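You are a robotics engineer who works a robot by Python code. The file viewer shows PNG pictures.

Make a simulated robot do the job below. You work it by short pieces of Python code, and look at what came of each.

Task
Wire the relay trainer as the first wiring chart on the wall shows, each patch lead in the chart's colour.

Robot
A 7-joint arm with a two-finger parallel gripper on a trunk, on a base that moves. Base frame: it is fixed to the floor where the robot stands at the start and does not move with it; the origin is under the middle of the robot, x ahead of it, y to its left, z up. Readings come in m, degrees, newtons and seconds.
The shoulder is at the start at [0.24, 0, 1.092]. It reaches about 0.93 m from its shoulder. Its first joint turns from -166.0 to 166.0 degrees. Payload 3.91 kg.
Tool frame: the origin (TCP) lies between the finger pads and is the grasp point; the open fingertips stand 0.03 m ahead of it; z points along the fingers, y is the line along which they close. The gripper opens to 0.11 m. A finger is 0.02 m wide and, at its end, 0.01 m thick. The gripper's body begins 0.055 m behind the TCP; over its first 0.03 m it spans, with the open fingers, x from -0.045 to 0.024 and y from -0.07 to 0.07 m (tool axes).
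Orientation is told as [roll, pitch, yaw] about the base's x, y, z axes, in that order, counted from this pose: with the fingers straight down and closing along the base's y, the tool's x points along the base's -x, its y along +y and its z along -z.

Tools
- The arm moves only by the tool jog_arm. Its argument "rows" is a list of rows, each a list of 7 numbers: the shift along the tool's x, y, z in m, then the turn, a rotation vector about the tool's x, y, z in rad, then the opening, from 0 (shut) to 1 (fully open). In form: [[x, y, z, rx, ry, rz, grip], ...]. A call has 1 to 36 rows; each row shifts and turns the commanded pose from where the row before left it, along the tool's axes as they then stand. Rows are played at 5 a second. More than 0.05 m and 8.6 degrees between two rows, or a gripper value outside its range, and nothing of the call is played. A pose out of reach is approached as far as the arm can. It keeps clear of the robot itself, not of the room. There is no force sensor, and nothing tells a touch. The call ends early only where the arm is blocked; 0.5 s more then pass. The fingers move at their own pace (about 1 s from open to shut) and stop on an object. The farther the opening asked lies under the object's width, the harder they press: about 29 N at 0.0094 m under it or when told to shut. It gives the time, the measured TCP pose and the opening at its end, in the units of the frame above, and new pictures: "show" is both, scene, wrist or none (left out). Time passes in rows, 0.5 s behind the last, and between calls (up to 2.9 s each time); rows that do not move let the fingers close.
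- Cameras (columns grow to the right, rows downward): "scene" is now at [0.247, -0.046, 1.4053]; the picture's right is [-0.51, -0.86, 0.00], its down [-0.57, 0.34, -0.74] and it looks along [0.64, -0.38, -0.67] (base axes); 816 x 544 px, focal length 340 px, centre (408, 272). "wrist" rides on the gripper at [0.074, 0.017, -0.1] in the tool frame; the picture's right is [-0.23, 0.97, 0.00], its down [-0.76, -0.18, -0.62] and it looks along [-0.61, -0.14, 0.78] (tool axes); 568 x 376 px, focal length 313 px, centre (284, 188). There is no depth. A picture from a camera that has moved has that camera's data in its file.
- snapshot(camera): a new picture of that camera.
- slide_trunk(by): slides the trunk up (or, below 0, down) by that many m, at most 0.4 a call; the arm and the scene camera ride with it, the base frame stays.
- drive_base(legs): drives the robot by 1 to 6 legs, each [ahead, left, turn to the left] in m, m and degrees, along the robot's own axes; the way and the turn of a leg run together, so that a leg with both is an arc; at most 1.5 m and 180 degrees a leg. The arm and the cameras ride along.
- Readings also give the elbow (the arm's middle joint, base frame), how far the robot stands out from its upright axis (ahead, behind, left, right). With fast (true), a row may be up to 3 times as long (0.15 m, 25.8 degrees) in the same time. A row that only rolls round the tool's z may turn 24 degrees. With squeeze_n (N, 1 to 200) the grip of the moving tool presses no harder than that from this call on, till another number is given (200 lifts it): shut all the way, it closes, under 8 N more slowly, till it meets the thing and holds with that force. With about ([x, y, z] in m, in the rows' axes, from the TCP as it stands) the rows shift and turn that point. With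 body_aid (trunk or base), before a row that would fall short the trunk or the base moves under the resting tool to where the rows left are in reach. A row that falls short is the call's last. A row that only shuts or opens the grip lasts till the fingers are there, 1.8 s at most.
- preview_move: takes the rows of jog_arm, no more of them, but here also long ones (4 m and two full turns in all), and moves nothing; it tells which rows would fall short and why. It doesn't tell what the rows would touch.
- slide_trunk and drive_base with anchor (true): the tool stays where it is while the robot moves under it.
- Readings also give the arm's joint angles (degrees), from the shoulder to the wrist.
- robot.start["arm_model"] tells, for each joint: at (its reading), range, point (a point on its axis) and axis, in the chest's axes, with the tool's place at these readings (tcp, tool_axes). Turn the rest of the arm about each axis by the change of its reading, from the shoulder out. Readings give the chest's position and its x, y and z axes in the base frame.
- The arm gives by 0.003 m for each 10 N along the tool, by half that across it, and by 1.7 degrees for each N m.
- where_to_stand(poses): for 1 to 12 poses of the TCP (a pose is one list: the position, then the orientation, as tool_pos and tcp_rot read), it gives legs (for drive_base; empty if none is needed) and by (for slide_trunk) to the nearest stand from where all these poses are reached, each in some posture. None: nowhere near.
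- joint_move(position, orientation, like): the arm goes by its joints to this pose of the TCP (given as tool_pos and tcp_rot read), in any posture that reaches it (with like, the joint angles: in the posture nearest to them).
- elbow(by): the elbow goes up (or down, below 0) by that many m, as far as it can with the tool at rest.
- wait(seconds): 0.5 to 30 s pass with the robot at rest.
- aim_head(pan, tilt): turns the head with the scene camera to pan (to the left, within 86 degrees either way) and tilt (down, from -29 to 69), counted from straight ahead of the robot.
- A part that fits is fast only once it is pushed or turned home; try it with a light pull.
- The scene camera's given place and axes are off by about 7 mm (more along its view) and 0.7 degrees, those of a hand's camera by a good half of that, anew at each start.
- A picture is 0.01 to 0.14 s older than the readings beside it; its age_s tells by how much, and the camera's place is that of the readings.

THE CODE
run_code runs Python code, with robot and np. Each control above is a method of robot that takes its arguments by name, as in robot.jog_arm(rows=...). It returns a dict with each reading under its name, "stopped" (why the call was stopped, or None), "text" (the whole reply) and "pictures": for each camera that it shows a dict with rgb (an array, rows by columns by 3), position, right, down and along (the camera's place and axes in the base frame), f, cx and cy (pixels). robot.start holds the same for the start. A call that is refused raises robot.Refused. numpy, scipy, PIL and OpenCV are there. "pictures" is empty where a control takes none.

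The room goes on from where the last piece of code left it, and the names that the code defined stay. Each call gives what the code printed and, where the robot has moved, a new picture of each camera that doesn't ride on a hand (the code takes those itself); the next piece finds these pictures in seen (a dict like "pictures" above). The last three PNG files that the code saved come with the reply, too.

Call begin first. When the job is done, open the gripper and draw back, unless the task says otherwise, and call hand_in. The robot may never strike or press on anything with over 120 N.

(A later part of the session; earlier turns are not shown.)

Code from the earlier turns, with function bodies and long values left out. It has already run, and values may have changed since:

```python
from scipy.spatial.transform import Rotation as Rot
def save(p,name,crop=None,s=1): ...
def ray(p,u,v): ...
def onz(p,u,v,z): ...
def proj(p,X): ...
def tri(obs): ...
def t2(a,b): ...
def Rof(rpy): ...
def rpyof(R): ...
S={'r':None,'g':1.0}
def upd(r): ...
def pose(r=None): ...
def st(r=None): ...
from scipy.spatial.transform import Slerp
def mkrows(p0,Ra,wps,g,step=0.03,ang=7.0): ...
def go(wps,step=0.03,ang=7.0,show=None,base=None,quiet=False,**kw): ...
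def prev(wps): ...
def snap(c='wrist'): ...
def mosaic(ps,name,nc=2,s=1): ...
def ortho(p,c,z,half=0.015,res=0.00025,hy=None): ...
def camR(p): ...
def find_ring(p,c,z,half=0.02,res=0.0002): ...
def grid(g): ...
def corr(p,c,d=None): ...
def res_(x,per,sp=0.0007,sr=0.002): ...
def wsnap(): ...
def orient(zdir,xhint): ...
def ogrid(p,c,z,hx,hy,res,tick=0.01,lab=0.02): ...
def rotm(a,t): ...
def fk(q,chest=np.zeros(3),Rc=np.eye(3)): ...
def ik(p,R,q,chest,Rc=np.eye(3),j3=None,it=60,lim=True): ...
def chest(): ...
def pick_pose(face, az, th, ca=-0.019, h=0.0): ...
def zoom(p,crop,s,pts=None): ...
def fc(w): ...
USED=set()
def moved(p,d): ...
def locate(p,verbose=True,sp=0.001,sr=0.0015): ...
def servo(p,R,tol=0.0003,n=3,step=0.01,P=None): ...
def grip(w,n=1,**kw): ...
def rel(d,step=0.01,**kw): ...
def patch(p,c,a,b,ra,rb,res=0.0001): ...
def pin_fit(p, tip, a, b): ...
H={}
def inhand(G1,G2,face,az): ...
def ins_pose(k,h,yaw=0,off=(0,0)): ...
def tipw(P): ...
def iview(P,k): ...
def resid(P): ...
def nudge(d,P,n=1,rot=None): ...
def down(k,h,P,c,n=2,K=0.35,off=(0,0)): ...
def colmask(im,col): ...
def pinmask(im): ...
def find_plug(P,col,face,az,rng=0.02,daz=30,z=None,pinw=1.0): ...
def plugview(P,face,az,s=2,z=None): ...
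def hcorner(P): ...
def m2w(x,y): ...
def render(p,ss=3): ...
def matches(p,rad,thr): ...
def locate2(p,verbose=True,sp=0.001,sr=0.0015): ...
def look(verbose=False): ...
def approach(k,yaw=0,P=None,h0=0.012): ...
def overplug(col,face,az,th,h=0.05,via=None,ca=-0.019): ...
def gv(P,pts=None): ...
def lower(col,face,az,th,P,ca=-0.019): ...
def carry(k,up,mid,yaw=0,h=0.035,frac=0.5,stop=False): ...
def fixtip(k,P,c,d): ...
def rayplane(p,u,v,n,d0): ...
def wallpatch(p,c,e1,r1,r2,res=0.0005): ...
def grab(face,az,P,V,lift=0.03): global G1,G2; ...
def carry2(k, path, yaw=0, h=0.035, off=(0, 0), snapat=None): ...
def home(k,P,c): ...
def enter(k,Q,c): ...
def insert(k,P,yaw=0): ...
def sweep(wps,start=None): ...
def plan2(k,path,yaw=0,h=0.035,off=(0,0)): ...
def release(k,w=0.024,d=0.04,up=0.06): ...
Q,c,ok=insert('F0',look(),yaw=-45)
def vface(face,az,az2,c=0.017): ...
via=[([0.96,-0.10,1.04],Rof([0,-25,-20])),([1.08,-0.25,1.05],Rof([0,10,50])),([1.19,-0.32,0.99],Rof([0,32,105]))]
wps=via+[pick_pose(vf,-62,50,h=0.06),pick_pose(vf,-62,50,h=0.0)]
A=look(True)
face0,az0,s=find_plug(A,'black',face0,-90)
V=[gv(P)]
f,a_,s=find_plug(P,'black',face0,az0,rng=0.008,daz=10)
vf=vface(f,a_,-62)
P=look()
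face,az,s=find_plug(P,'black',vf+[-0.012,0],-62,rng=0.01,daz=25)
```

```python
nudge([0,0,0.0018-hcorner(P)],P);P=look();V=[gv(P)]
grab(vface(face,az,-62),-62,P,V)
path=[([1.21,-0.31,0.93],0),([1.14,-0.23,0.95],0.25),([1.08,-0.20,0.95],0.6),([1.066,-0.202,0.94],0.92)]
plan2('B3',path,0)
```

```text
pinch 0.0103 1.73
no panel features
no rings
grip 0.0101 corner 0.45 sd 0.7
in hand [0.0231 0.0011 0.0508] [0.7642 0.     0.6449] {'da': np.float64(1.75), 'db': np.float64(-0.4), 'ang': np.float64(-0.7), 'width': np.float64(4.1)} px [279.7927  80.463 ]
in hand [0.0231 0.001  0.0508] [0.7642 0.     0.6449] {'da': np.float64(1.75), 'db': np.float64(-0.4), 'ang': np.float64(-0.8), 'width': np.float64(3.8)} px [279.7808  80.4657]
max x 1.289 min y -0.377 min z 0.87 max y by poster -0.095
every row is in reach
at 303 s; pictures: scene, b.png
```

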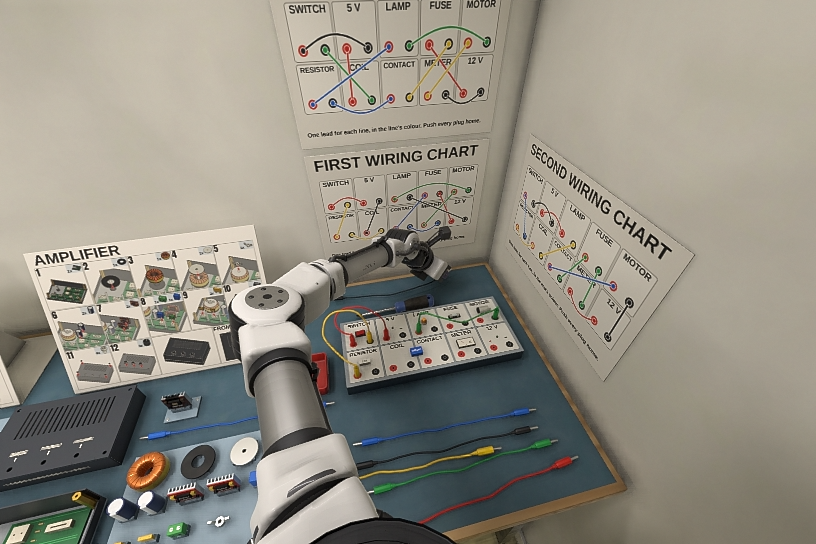

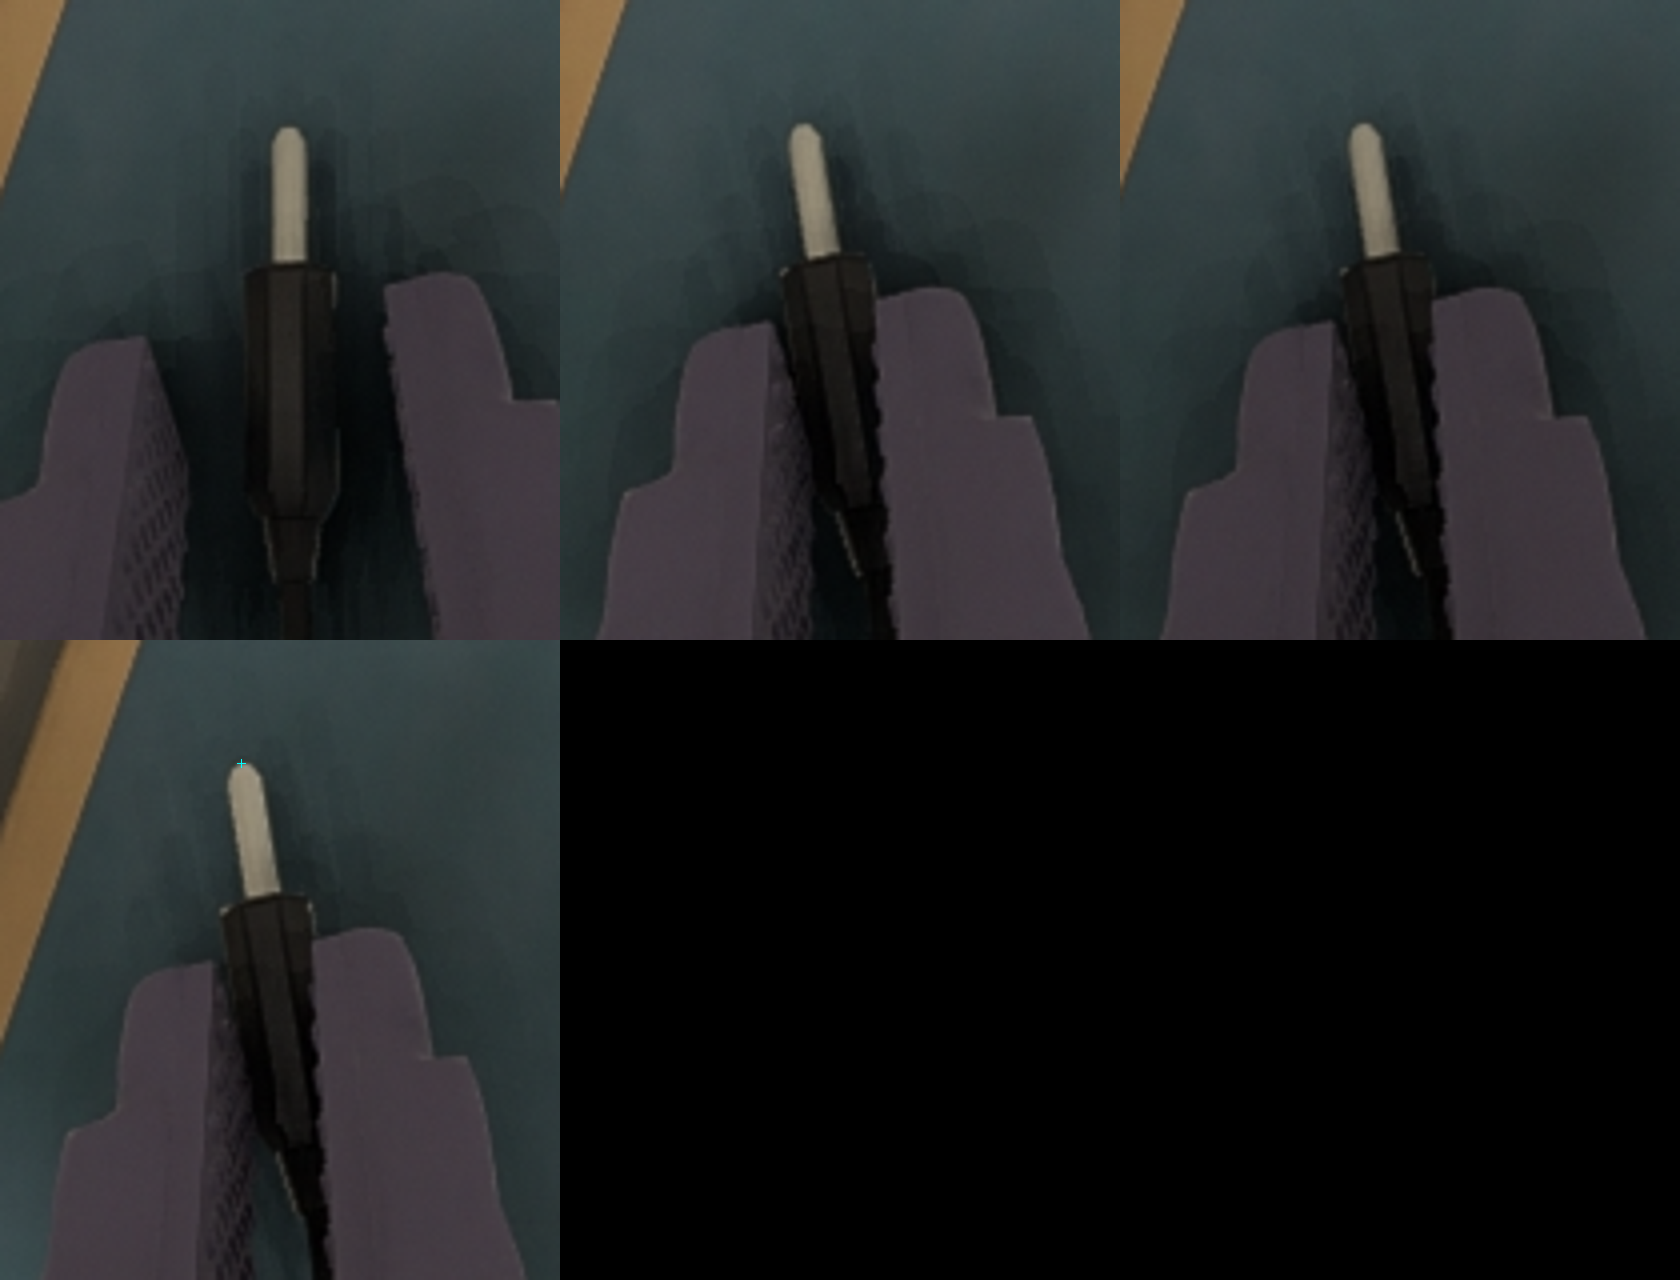

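```python
B=carry2('B3',path,yaw=0,snapat=2)
```

```text
every row is in reach
t 304.5 pos [1.2166, -0.3137, 0.9559] rot [0.1, 40.0, 118.2] w 0.0101 q [-28.2, 92.2, 101.2, 80.8, -103.9, -40.2, -165.0] elb [0.9086, 0.0615, 1.1759]
t 306.4 pos [1.1332, -0.2401, 0.9704] rot [-19.9, 20.9, 85.3] w 0.0101 q [-39.6, 105.1, 104.0, 103.3, -94.6, -45.3, -153.1] elb [0.8681, 0.1164, 1.2518]
t 308.6 pos [1.0619, -0.2149, 0.9583] rot [-25.9, -14.9, 52.1] w 0.0101 q [-41.7, 107.2, 103.7, 122.9, -66.2, -61.4, -139.7] elb [0.8583, 0.1246, 1.2585]
t 311.2 pos [1.0438, -0.2073, 0.9378] rot [-9.4, -44.9, 13.7] w 0.0101 q [-37.7, 107.8, 113.3, 132.4, -39.4, -71.6, -122.1] elb [0.8708, 0.1065, 1.2548]
t 312.1 pos [1.0395, -0.2021, 0.9213] rot [-0.5, -50.0, 0.8] w 0.0101 q [-35.7, 107.2, 119.0, 133.3, -30.3, -73.4, -119.4] elb [0.8765, 0.0969, 1.2519]
15 of 15 features; corr [ 0.37 -0.24  0.88  1.83  0.58  0.24] sd [0.1  0.19 0.16]
at 312 s; pictures: scene, b.png, a.png, c.png
```

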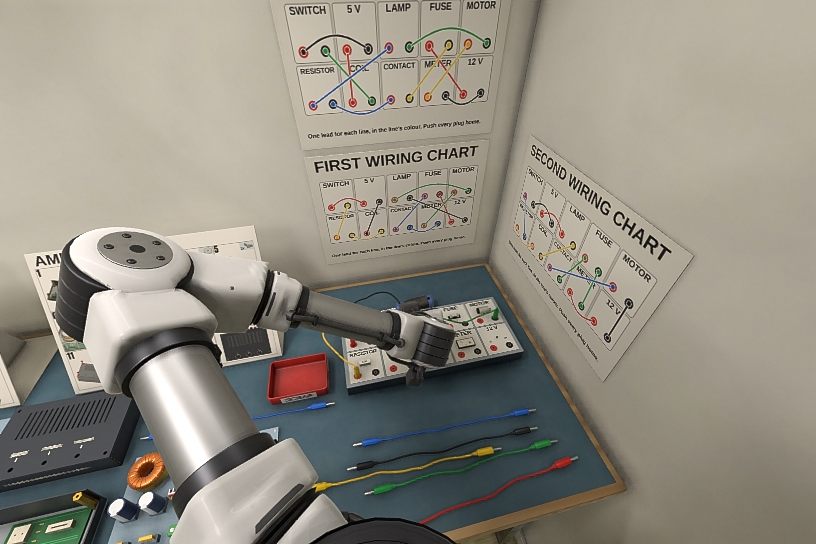

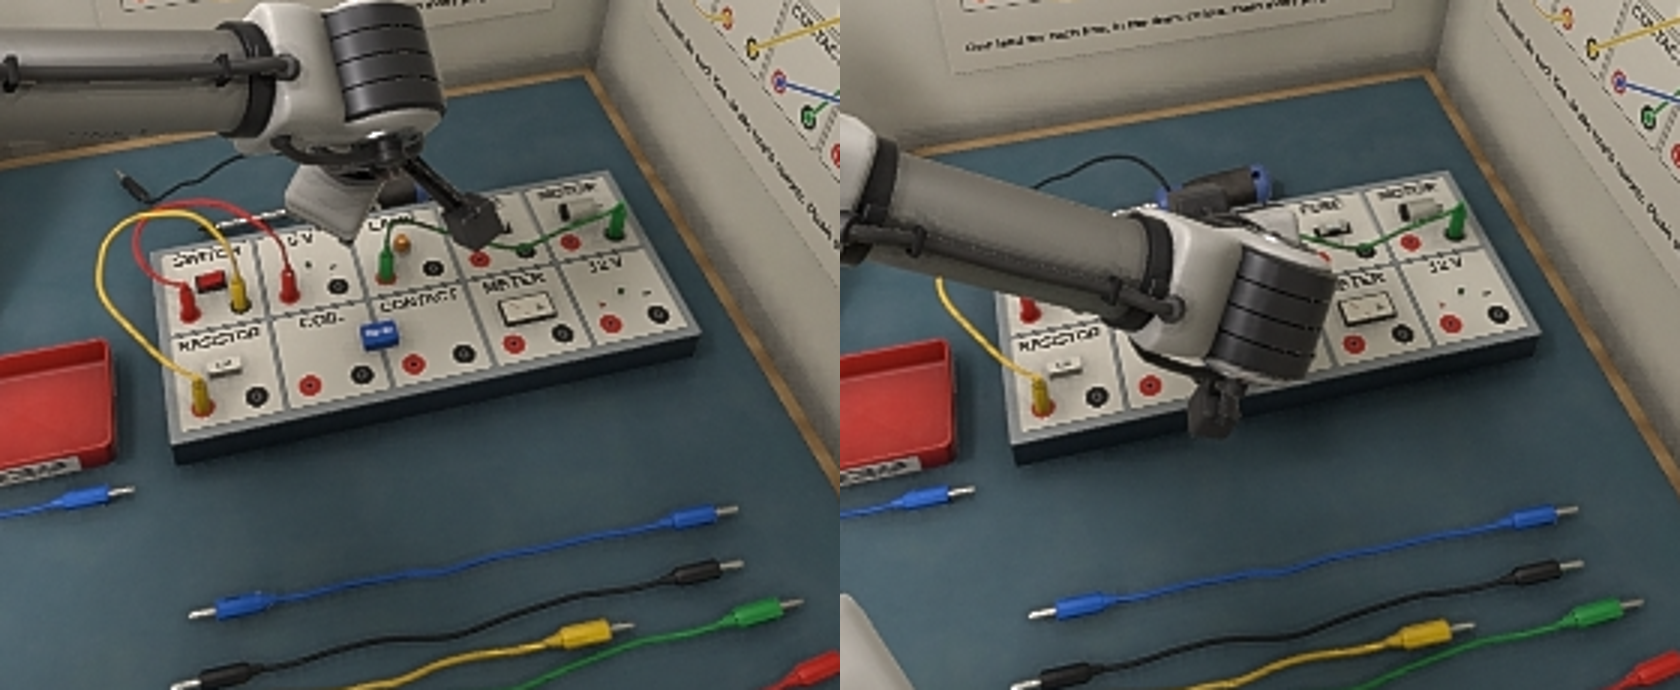

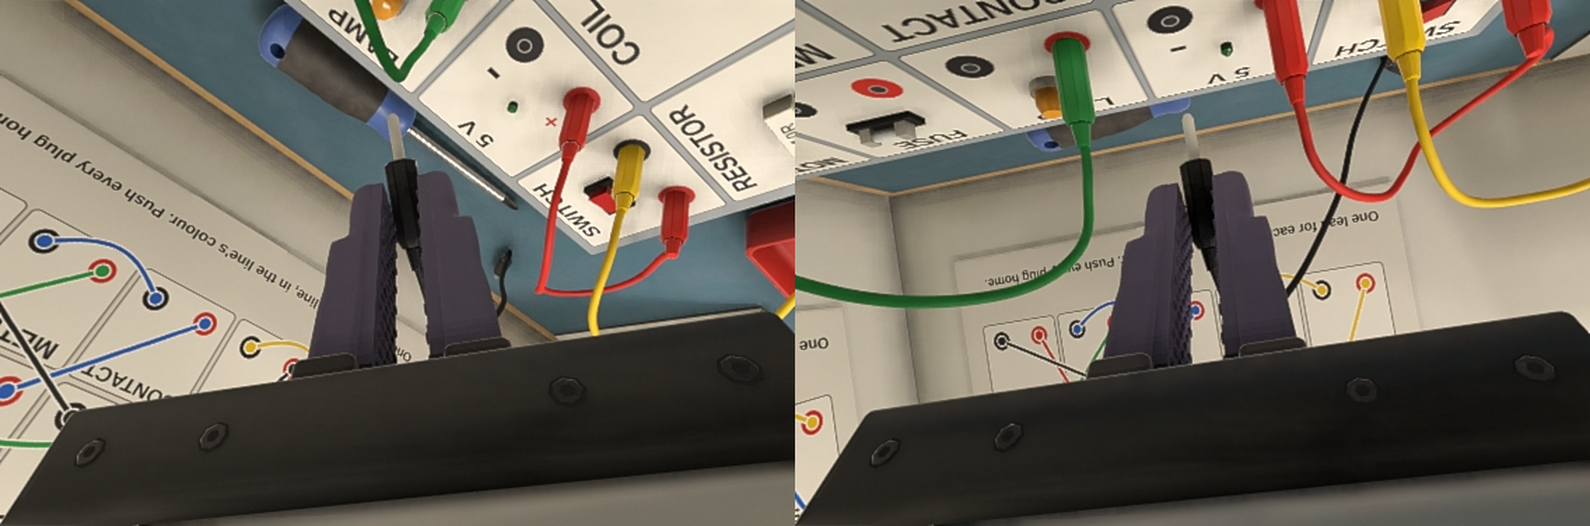

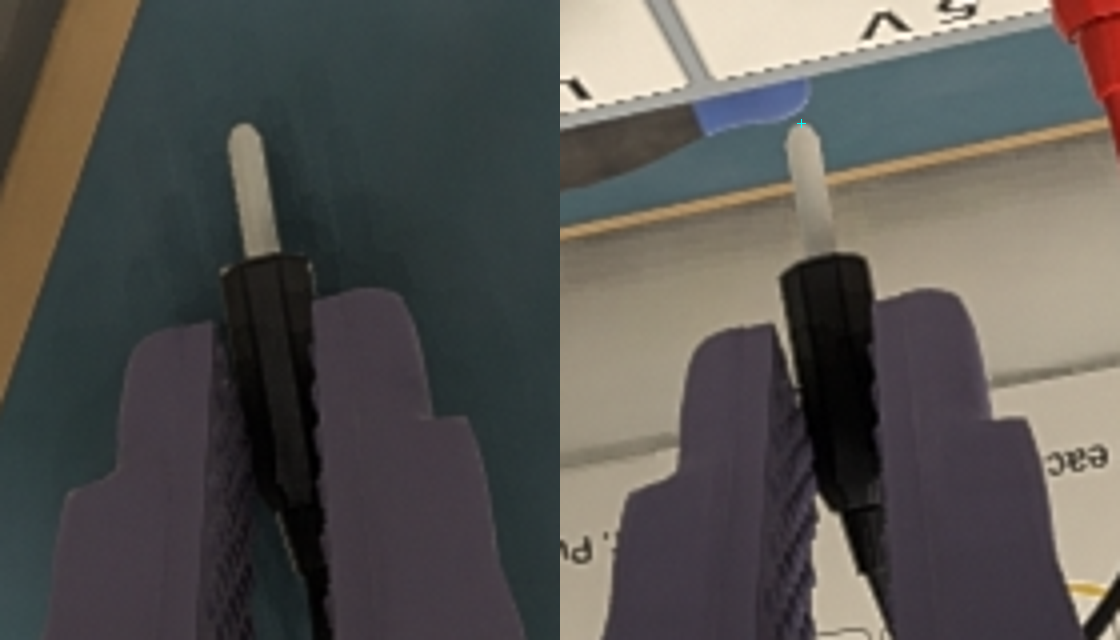

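```python
H['tip'][1]=0.0009
Q,c,ok=insert('B3',B);st()
if ok: A,B=release('B3',w=0.023)
```

```text
tip at [ 1.23  0.09 12.29] axis [ 0.05 -0.19] 19
h 7.0: tip at [ 0.89 -1.17  7.91] cmd [0. 0. 7.] axis [ 0.04 -0.24] 18 rings, w 0.0101
h 3.0: tip at [-0.02 -0.33  3.25] cmd [0. 0. 3.] axis [ 0.03 -0.22] 20 rings, w 0.0101
h -4.0: tip at [-0.44  0.14 -3.48] cmd [ 0.  0. -4.] axis [-0.29 -0.04] 20 rings, w 0.0101
h -11.0: tip at [-0.39  0.09 -9.11] cmd [  0.   0. -11.] axis [ 0.06 -0.06] 16 rings, w 0.0101
h -17.0: tip at [  0.18  -0.07 -12.55] cmd [  0.   0. -17.] axis [0.4  0.21] 17 rings, w 0.0101
h -22.5: tip at [  0.49   0.08 -17.08] cmd [  0.    0.  -22.5] axis [0.73 0.19] 13 rings, w 0.0101
h -24.8: tip at [  0.53   0.09 -17.12] cmd [  0.    0.  -24.8] axis [1.03 0.19] 13 rings, w 0.0101
h -17.9: tip at [  0.04   0.22 -17.15] cmd [  0.     0.   -17.92] axis [0.29 0.22] 13 rings, w 0.0101
home
t 319.8 pos [1.0417, -0.2031, 0.8701] rot [0.3, -50.2, -0.5] w 0.0101 q [-33.0, 101.1, 125.8, 129.5, -22.4, -73.7, -121.3] elb [0.8917, 0.0899, 1.2135]
t 322.9 pos [0.9959, -0.2036, 0.9551] rot [0.2, -49.9, -0.5] w 0.0226 q [-39.1, 107.6, 112.7, 142.0, -33.5, -80.0, -117.9] elb [0.8641, 0.1142, 1.2552]
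at 323 s; pictures: scene, b.png, c.png, a.png
```

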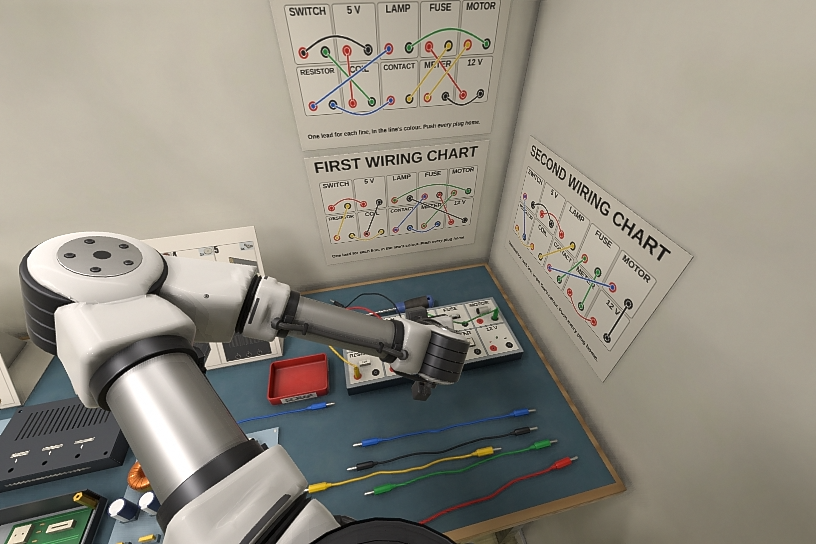

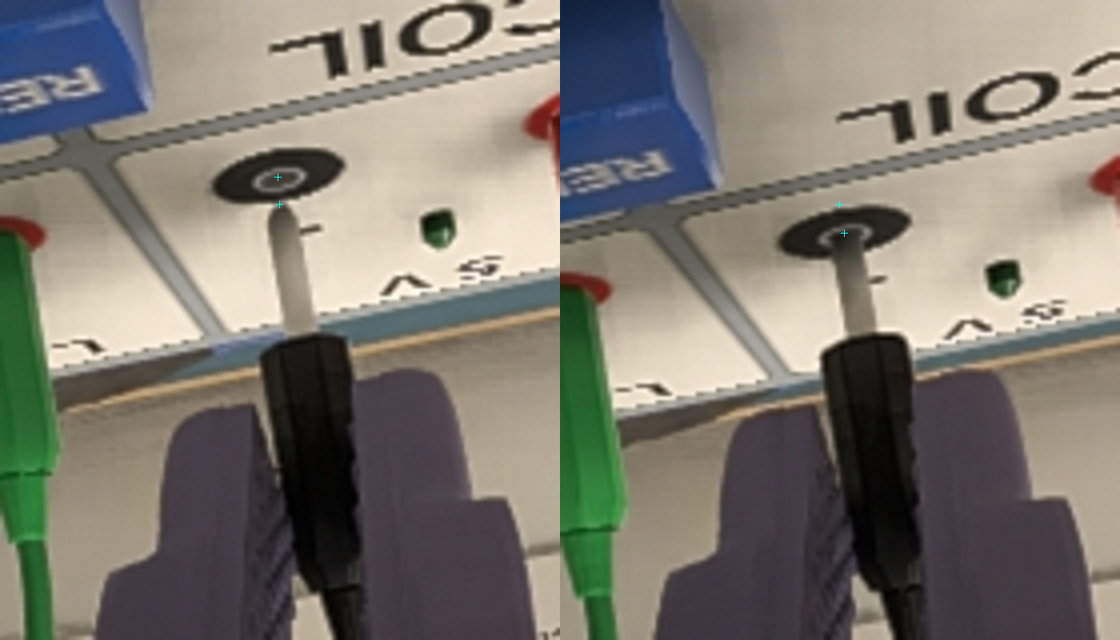

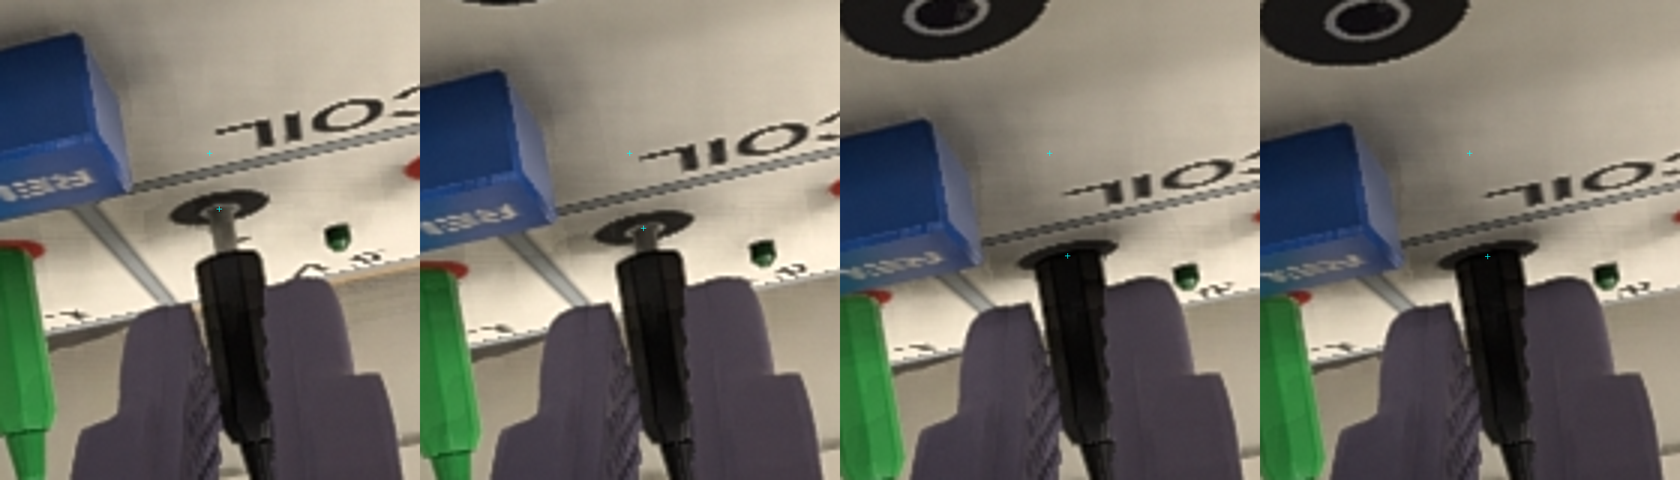

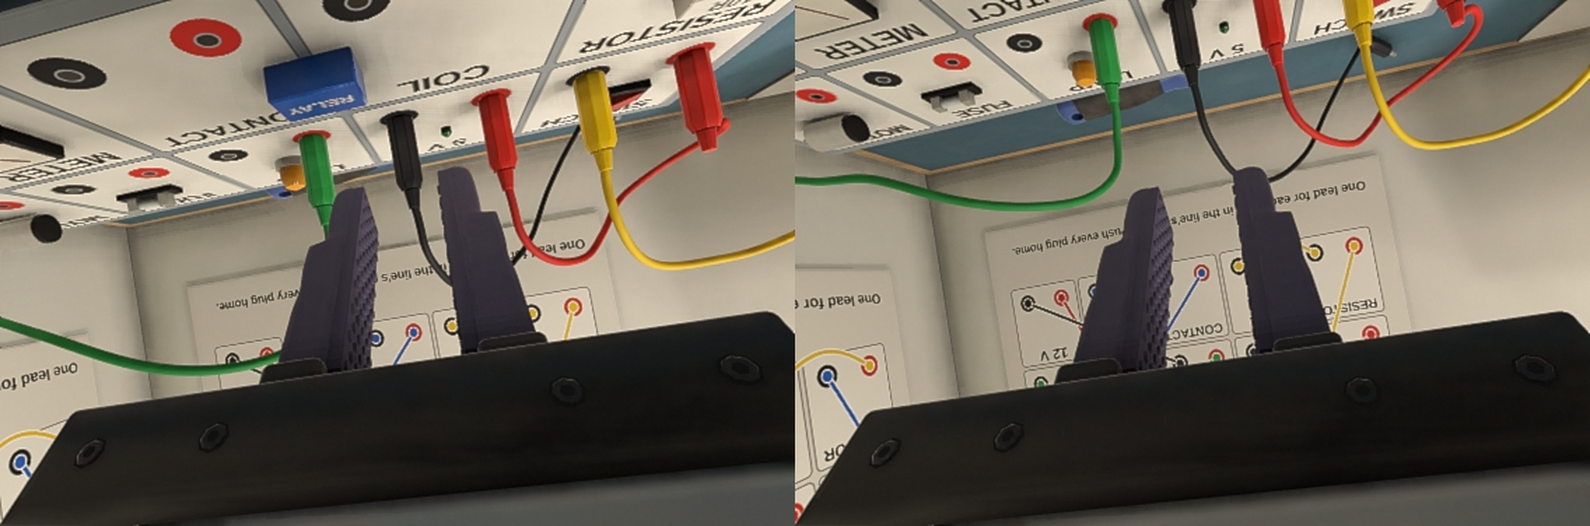

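```python
S['g']=0.032/0.11
via=[([1.03,-0.17,1.03],Rof([0,-25,-15])),([1.14,-0.11,1.03],Rof([0,10,-100]))]
wps=via+[pick_pose([1.245,-0.058],28,48,h=0.10)];prev(wps);sweep(wps)
A,face,az=overplug('black',[1.245,-0.058],28,48,h=0.10,via=via)
save(snap('scene'),'b.png',(290,220,570,450),4)
```

```text
every row is in reach
max x 1.245 min y -0.276 min z 0.938 max y by poster -0.017
t 324.4 pos [1.032, -0.1705, 1.028] rot [-0.1, -24.9, -15.1] w 0.0319 q [-54.2, 107.7, 90.2, 127.1, -81.8, -66.5, -63.2] elb [0.8066, 0.1757, 1.2753]
t 327.5 pos [1.1376, -0.1085, 1.0319] rot [-0.1, 10.2, -100.0] w 0.0319 q [-37.6, 106.6, 96.6, 88.2, -99.0, -90.6, 50.8] elb [0.8713, 0.1031, 1.259]
t 330.1 pos [1.2173, -0.0727, 0.9307] rot [0.2, 41.9, -151.6] w 0.0319 q [-36.8, 104.2, 115.2, 96.8, -56.0, -65.8, 77.1] elb [0.8732, 0.1043, 1.2327]
no panel features
no rings
plug black score 1.33 [ 1.2413 -0.0592] 41.5
at 330 s; pictures: scene, a.png, b.png
```

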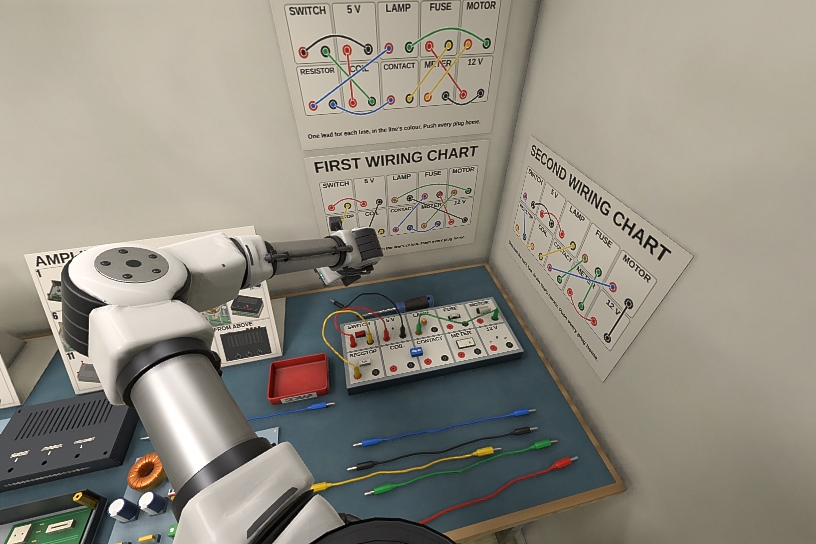

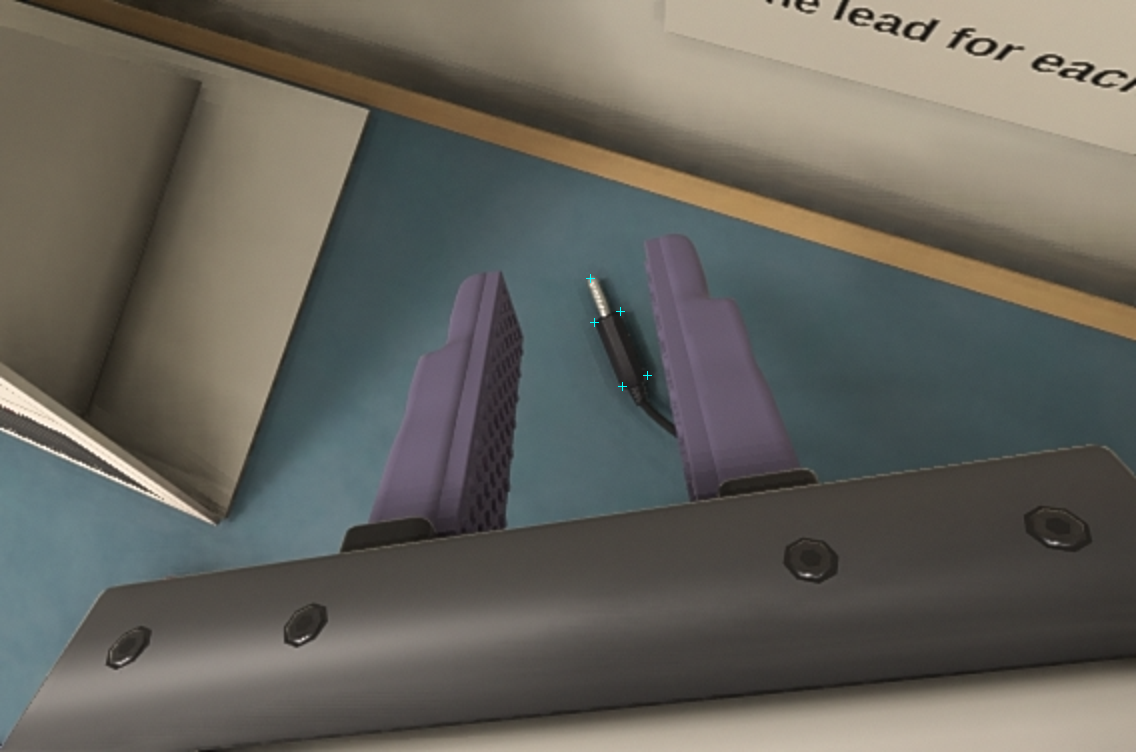

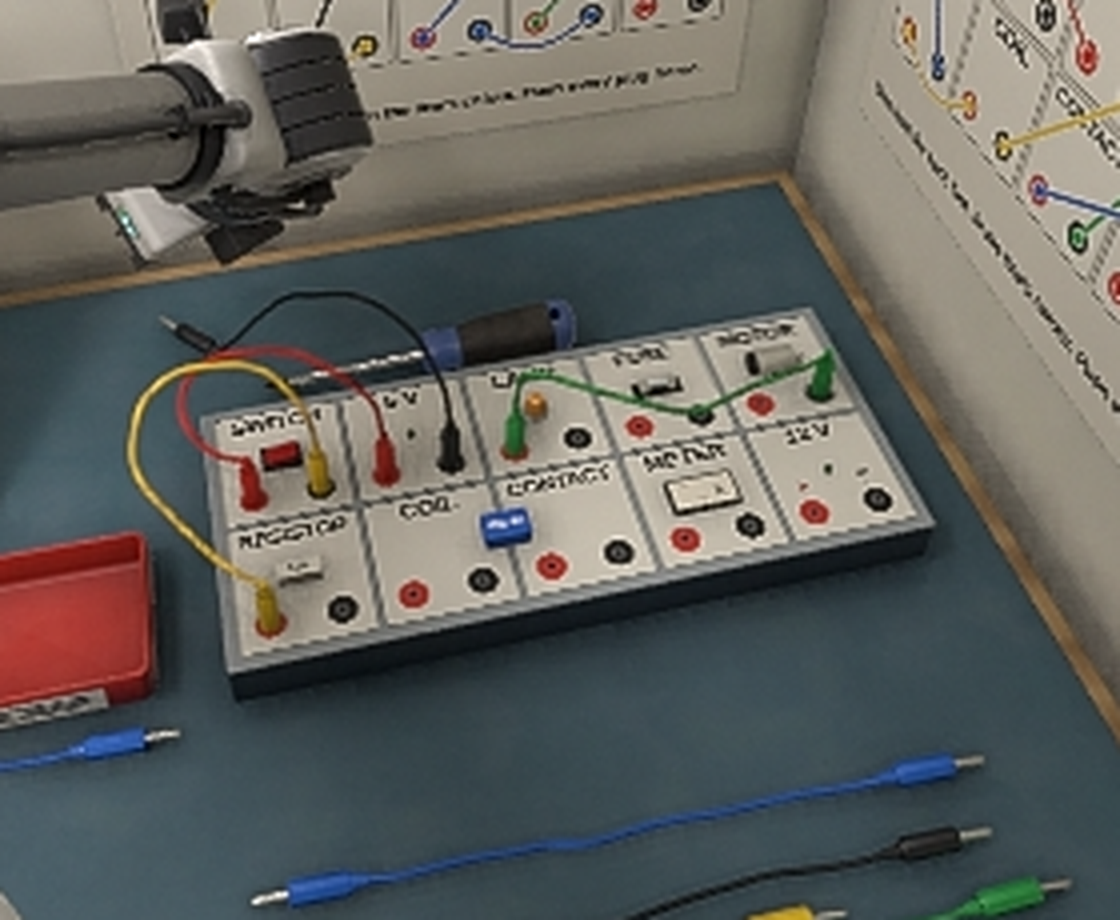

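```python
S['g']=0.026/0.11
prev([pick_pose(face,az,48,h=0.06),pick_pose(face,az,48,h=-0.002)])
A,face,az=overplug('black',face,az,48,h=0.05)
P,face,az,V=lower('black',face,az,48,A);mosaic(V,'b.png')
```

```text
every row is in reach
t 331.1 pos [1.216, -0.0825, 0.8779] rot [0.0, 41.9, -138.5] w 0.0256 q [-29.8, 96.8, 118.1, 88.7, -54.7, -73.9, 66.2] elb [0.8992, 0.0736, 1.1939]
no panel features
no rings
plug black score 1.32 [ 1.2418 -0.0587] 41.0
t 332.2 pos [1.2174, -0.0799, 0.8457] rot [0.0, 41.9, -138.6] w 0.0256 q [-28.8, 93.3, 119.8, 86.0, -51.9, -72.4, 65.3] elb [0.9038, 0.0677, 1.1693]
plug black score 1.34 [ 1.2418 -0.0581] 41.0
plug black score 1.26 [ 1.241  -0.0583] 41.0
corner height 2.82 0
at 333 s; pictures: scene, a.png, b.png
```

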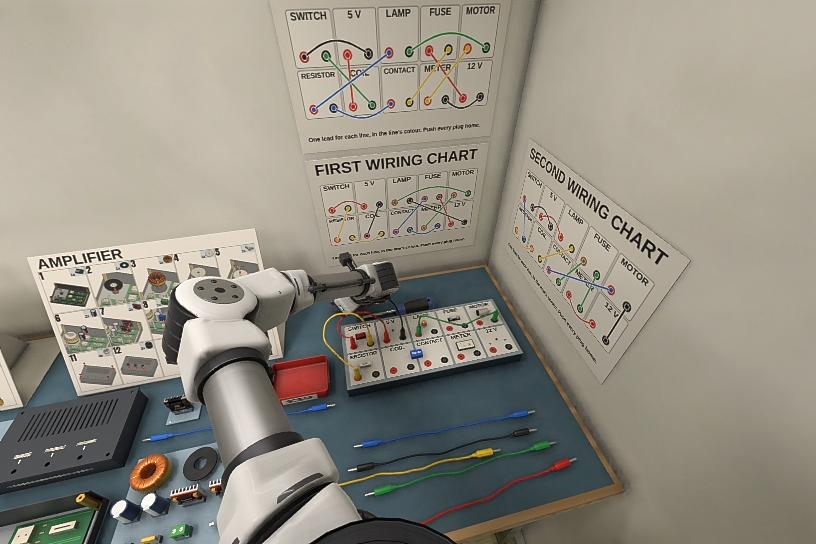

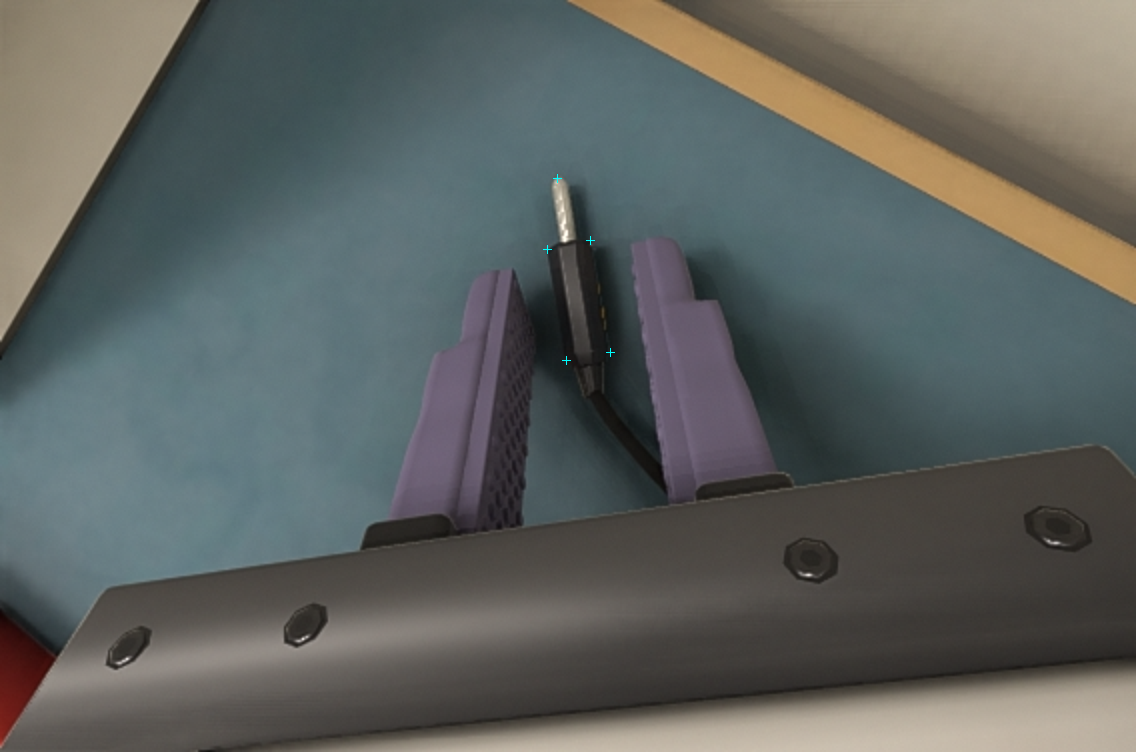

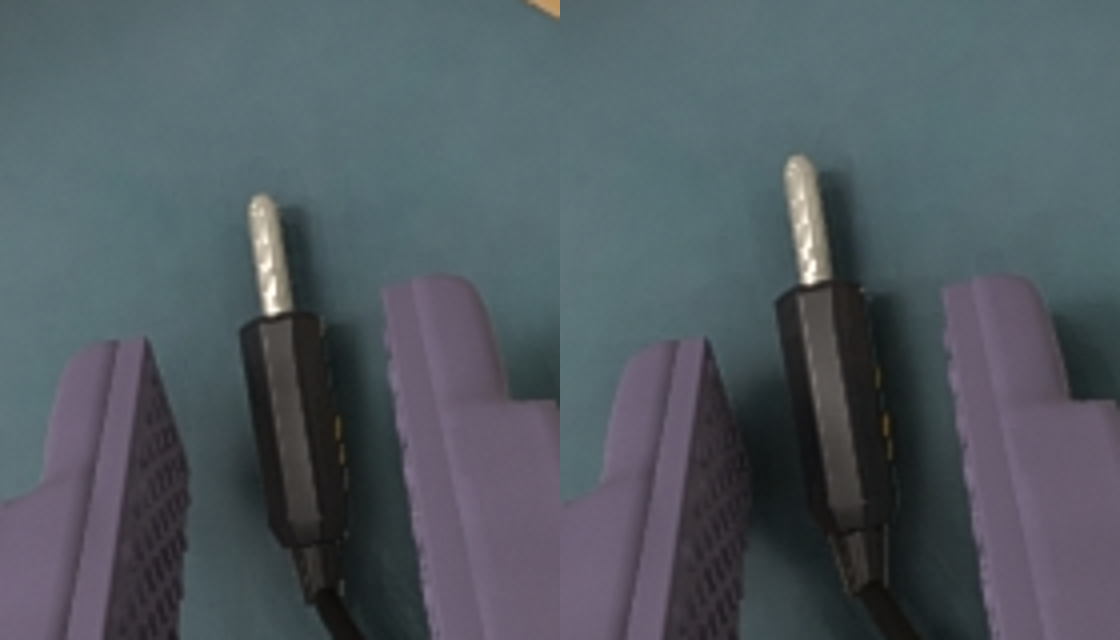

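```python
grab(face,az,P,V)
p,R=pose();p1,R1=ins_pose('F2',0.035);sl=Slerp([0,1],Rot.from_matrix([R,R1]));rear=H['tip']-0.055*H['a']
wps=[(np.array(q)-sl(f).as_matrix()@rear,sl(f).as_matrix()) for q,f in [([1.18,-0.09,0.96],0),([1.08,-0.10,0.99],0.25),([1.02,-0.13,1.0],0.5)]]
sweep(wps);r=prev(wps)
if 'every row is in reach' in r['text']:
    go(wps,step=0.02);r=upd(robot.drive_base(legs=[[-0.10,0,0]],anchor=True));print(r['text'])
    A=look(True);save(A,'a.png',s=2);save(snap('scene'),'c.png',(290,200,570,430),4)
```

```text
pinch 0.0101 2.33
no panel features
no rings
grip 0.0095 corner 2.46 sd 0.7
in hand [0.0199 0.0008 0.0511] [ 0.735 -0.     0.678] {'da': np.float64(-0.35), 'db': np.float64(-0.75), 'ang': np.float64(-0.7), 'width': np.float64(3.8)} px [280.7292  86.6797]
in hand [0.0199 0.0007 0.0511] [ 0.735 -0.     0.678] {'da': np.float64(-0.35), 'db': np.float64(-0.71), 'ang': np.float64(-1.4), 'width': np.float64(3.4)} px [280.5204  86.7262]
max x 1.254 min y -0.27 min z 0.866 max y by poster -0.035
every row is in reach
t 343.4 pos [1.0065, -0.1118, 1.0109] rot [31.4, -2.1, -70.9] w 0.0095 q [-57.8, 96.5, 88.6, 136.4, -64.1, -89.0, -9.6] elb [0.794, 0.2038, 1.2067]
t: 346.1
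tool_pos: [1.0071, -0.1138, 1.0104]
tcp_rot: [31.8, -2.2, -70.9]
grip_width: 0.0095
joint angles: [-51.0, 95.4, 89.9, 118.1, -63.0, -83.9, 0.9]
elbow: [0.7273, 0.1768, 1.1998]
trunk travel left (down, up): [-0.679, 0.003]
robot x, y, heading: [0.237, -0.0777, 0.1]
stands out: [0.801, 0.34, 0.34, 0.34]
chest position: [0.3766, -0.0802, 1.1644]
chest axes: [[1.0, -0.0011, -0.0004], [0.0011, 1.0, 0.0], [0.0004, 0.0, 1.0]]
head pan, tilt: [-15.0, 42.0]
27 of 27 features; corr [-1.43  1.16  0.26  0.33 -0.67  1.31] sd [0.29 0.22 0.22]
at 346 s; pictures: scene, b.png, a.png, c.png
```

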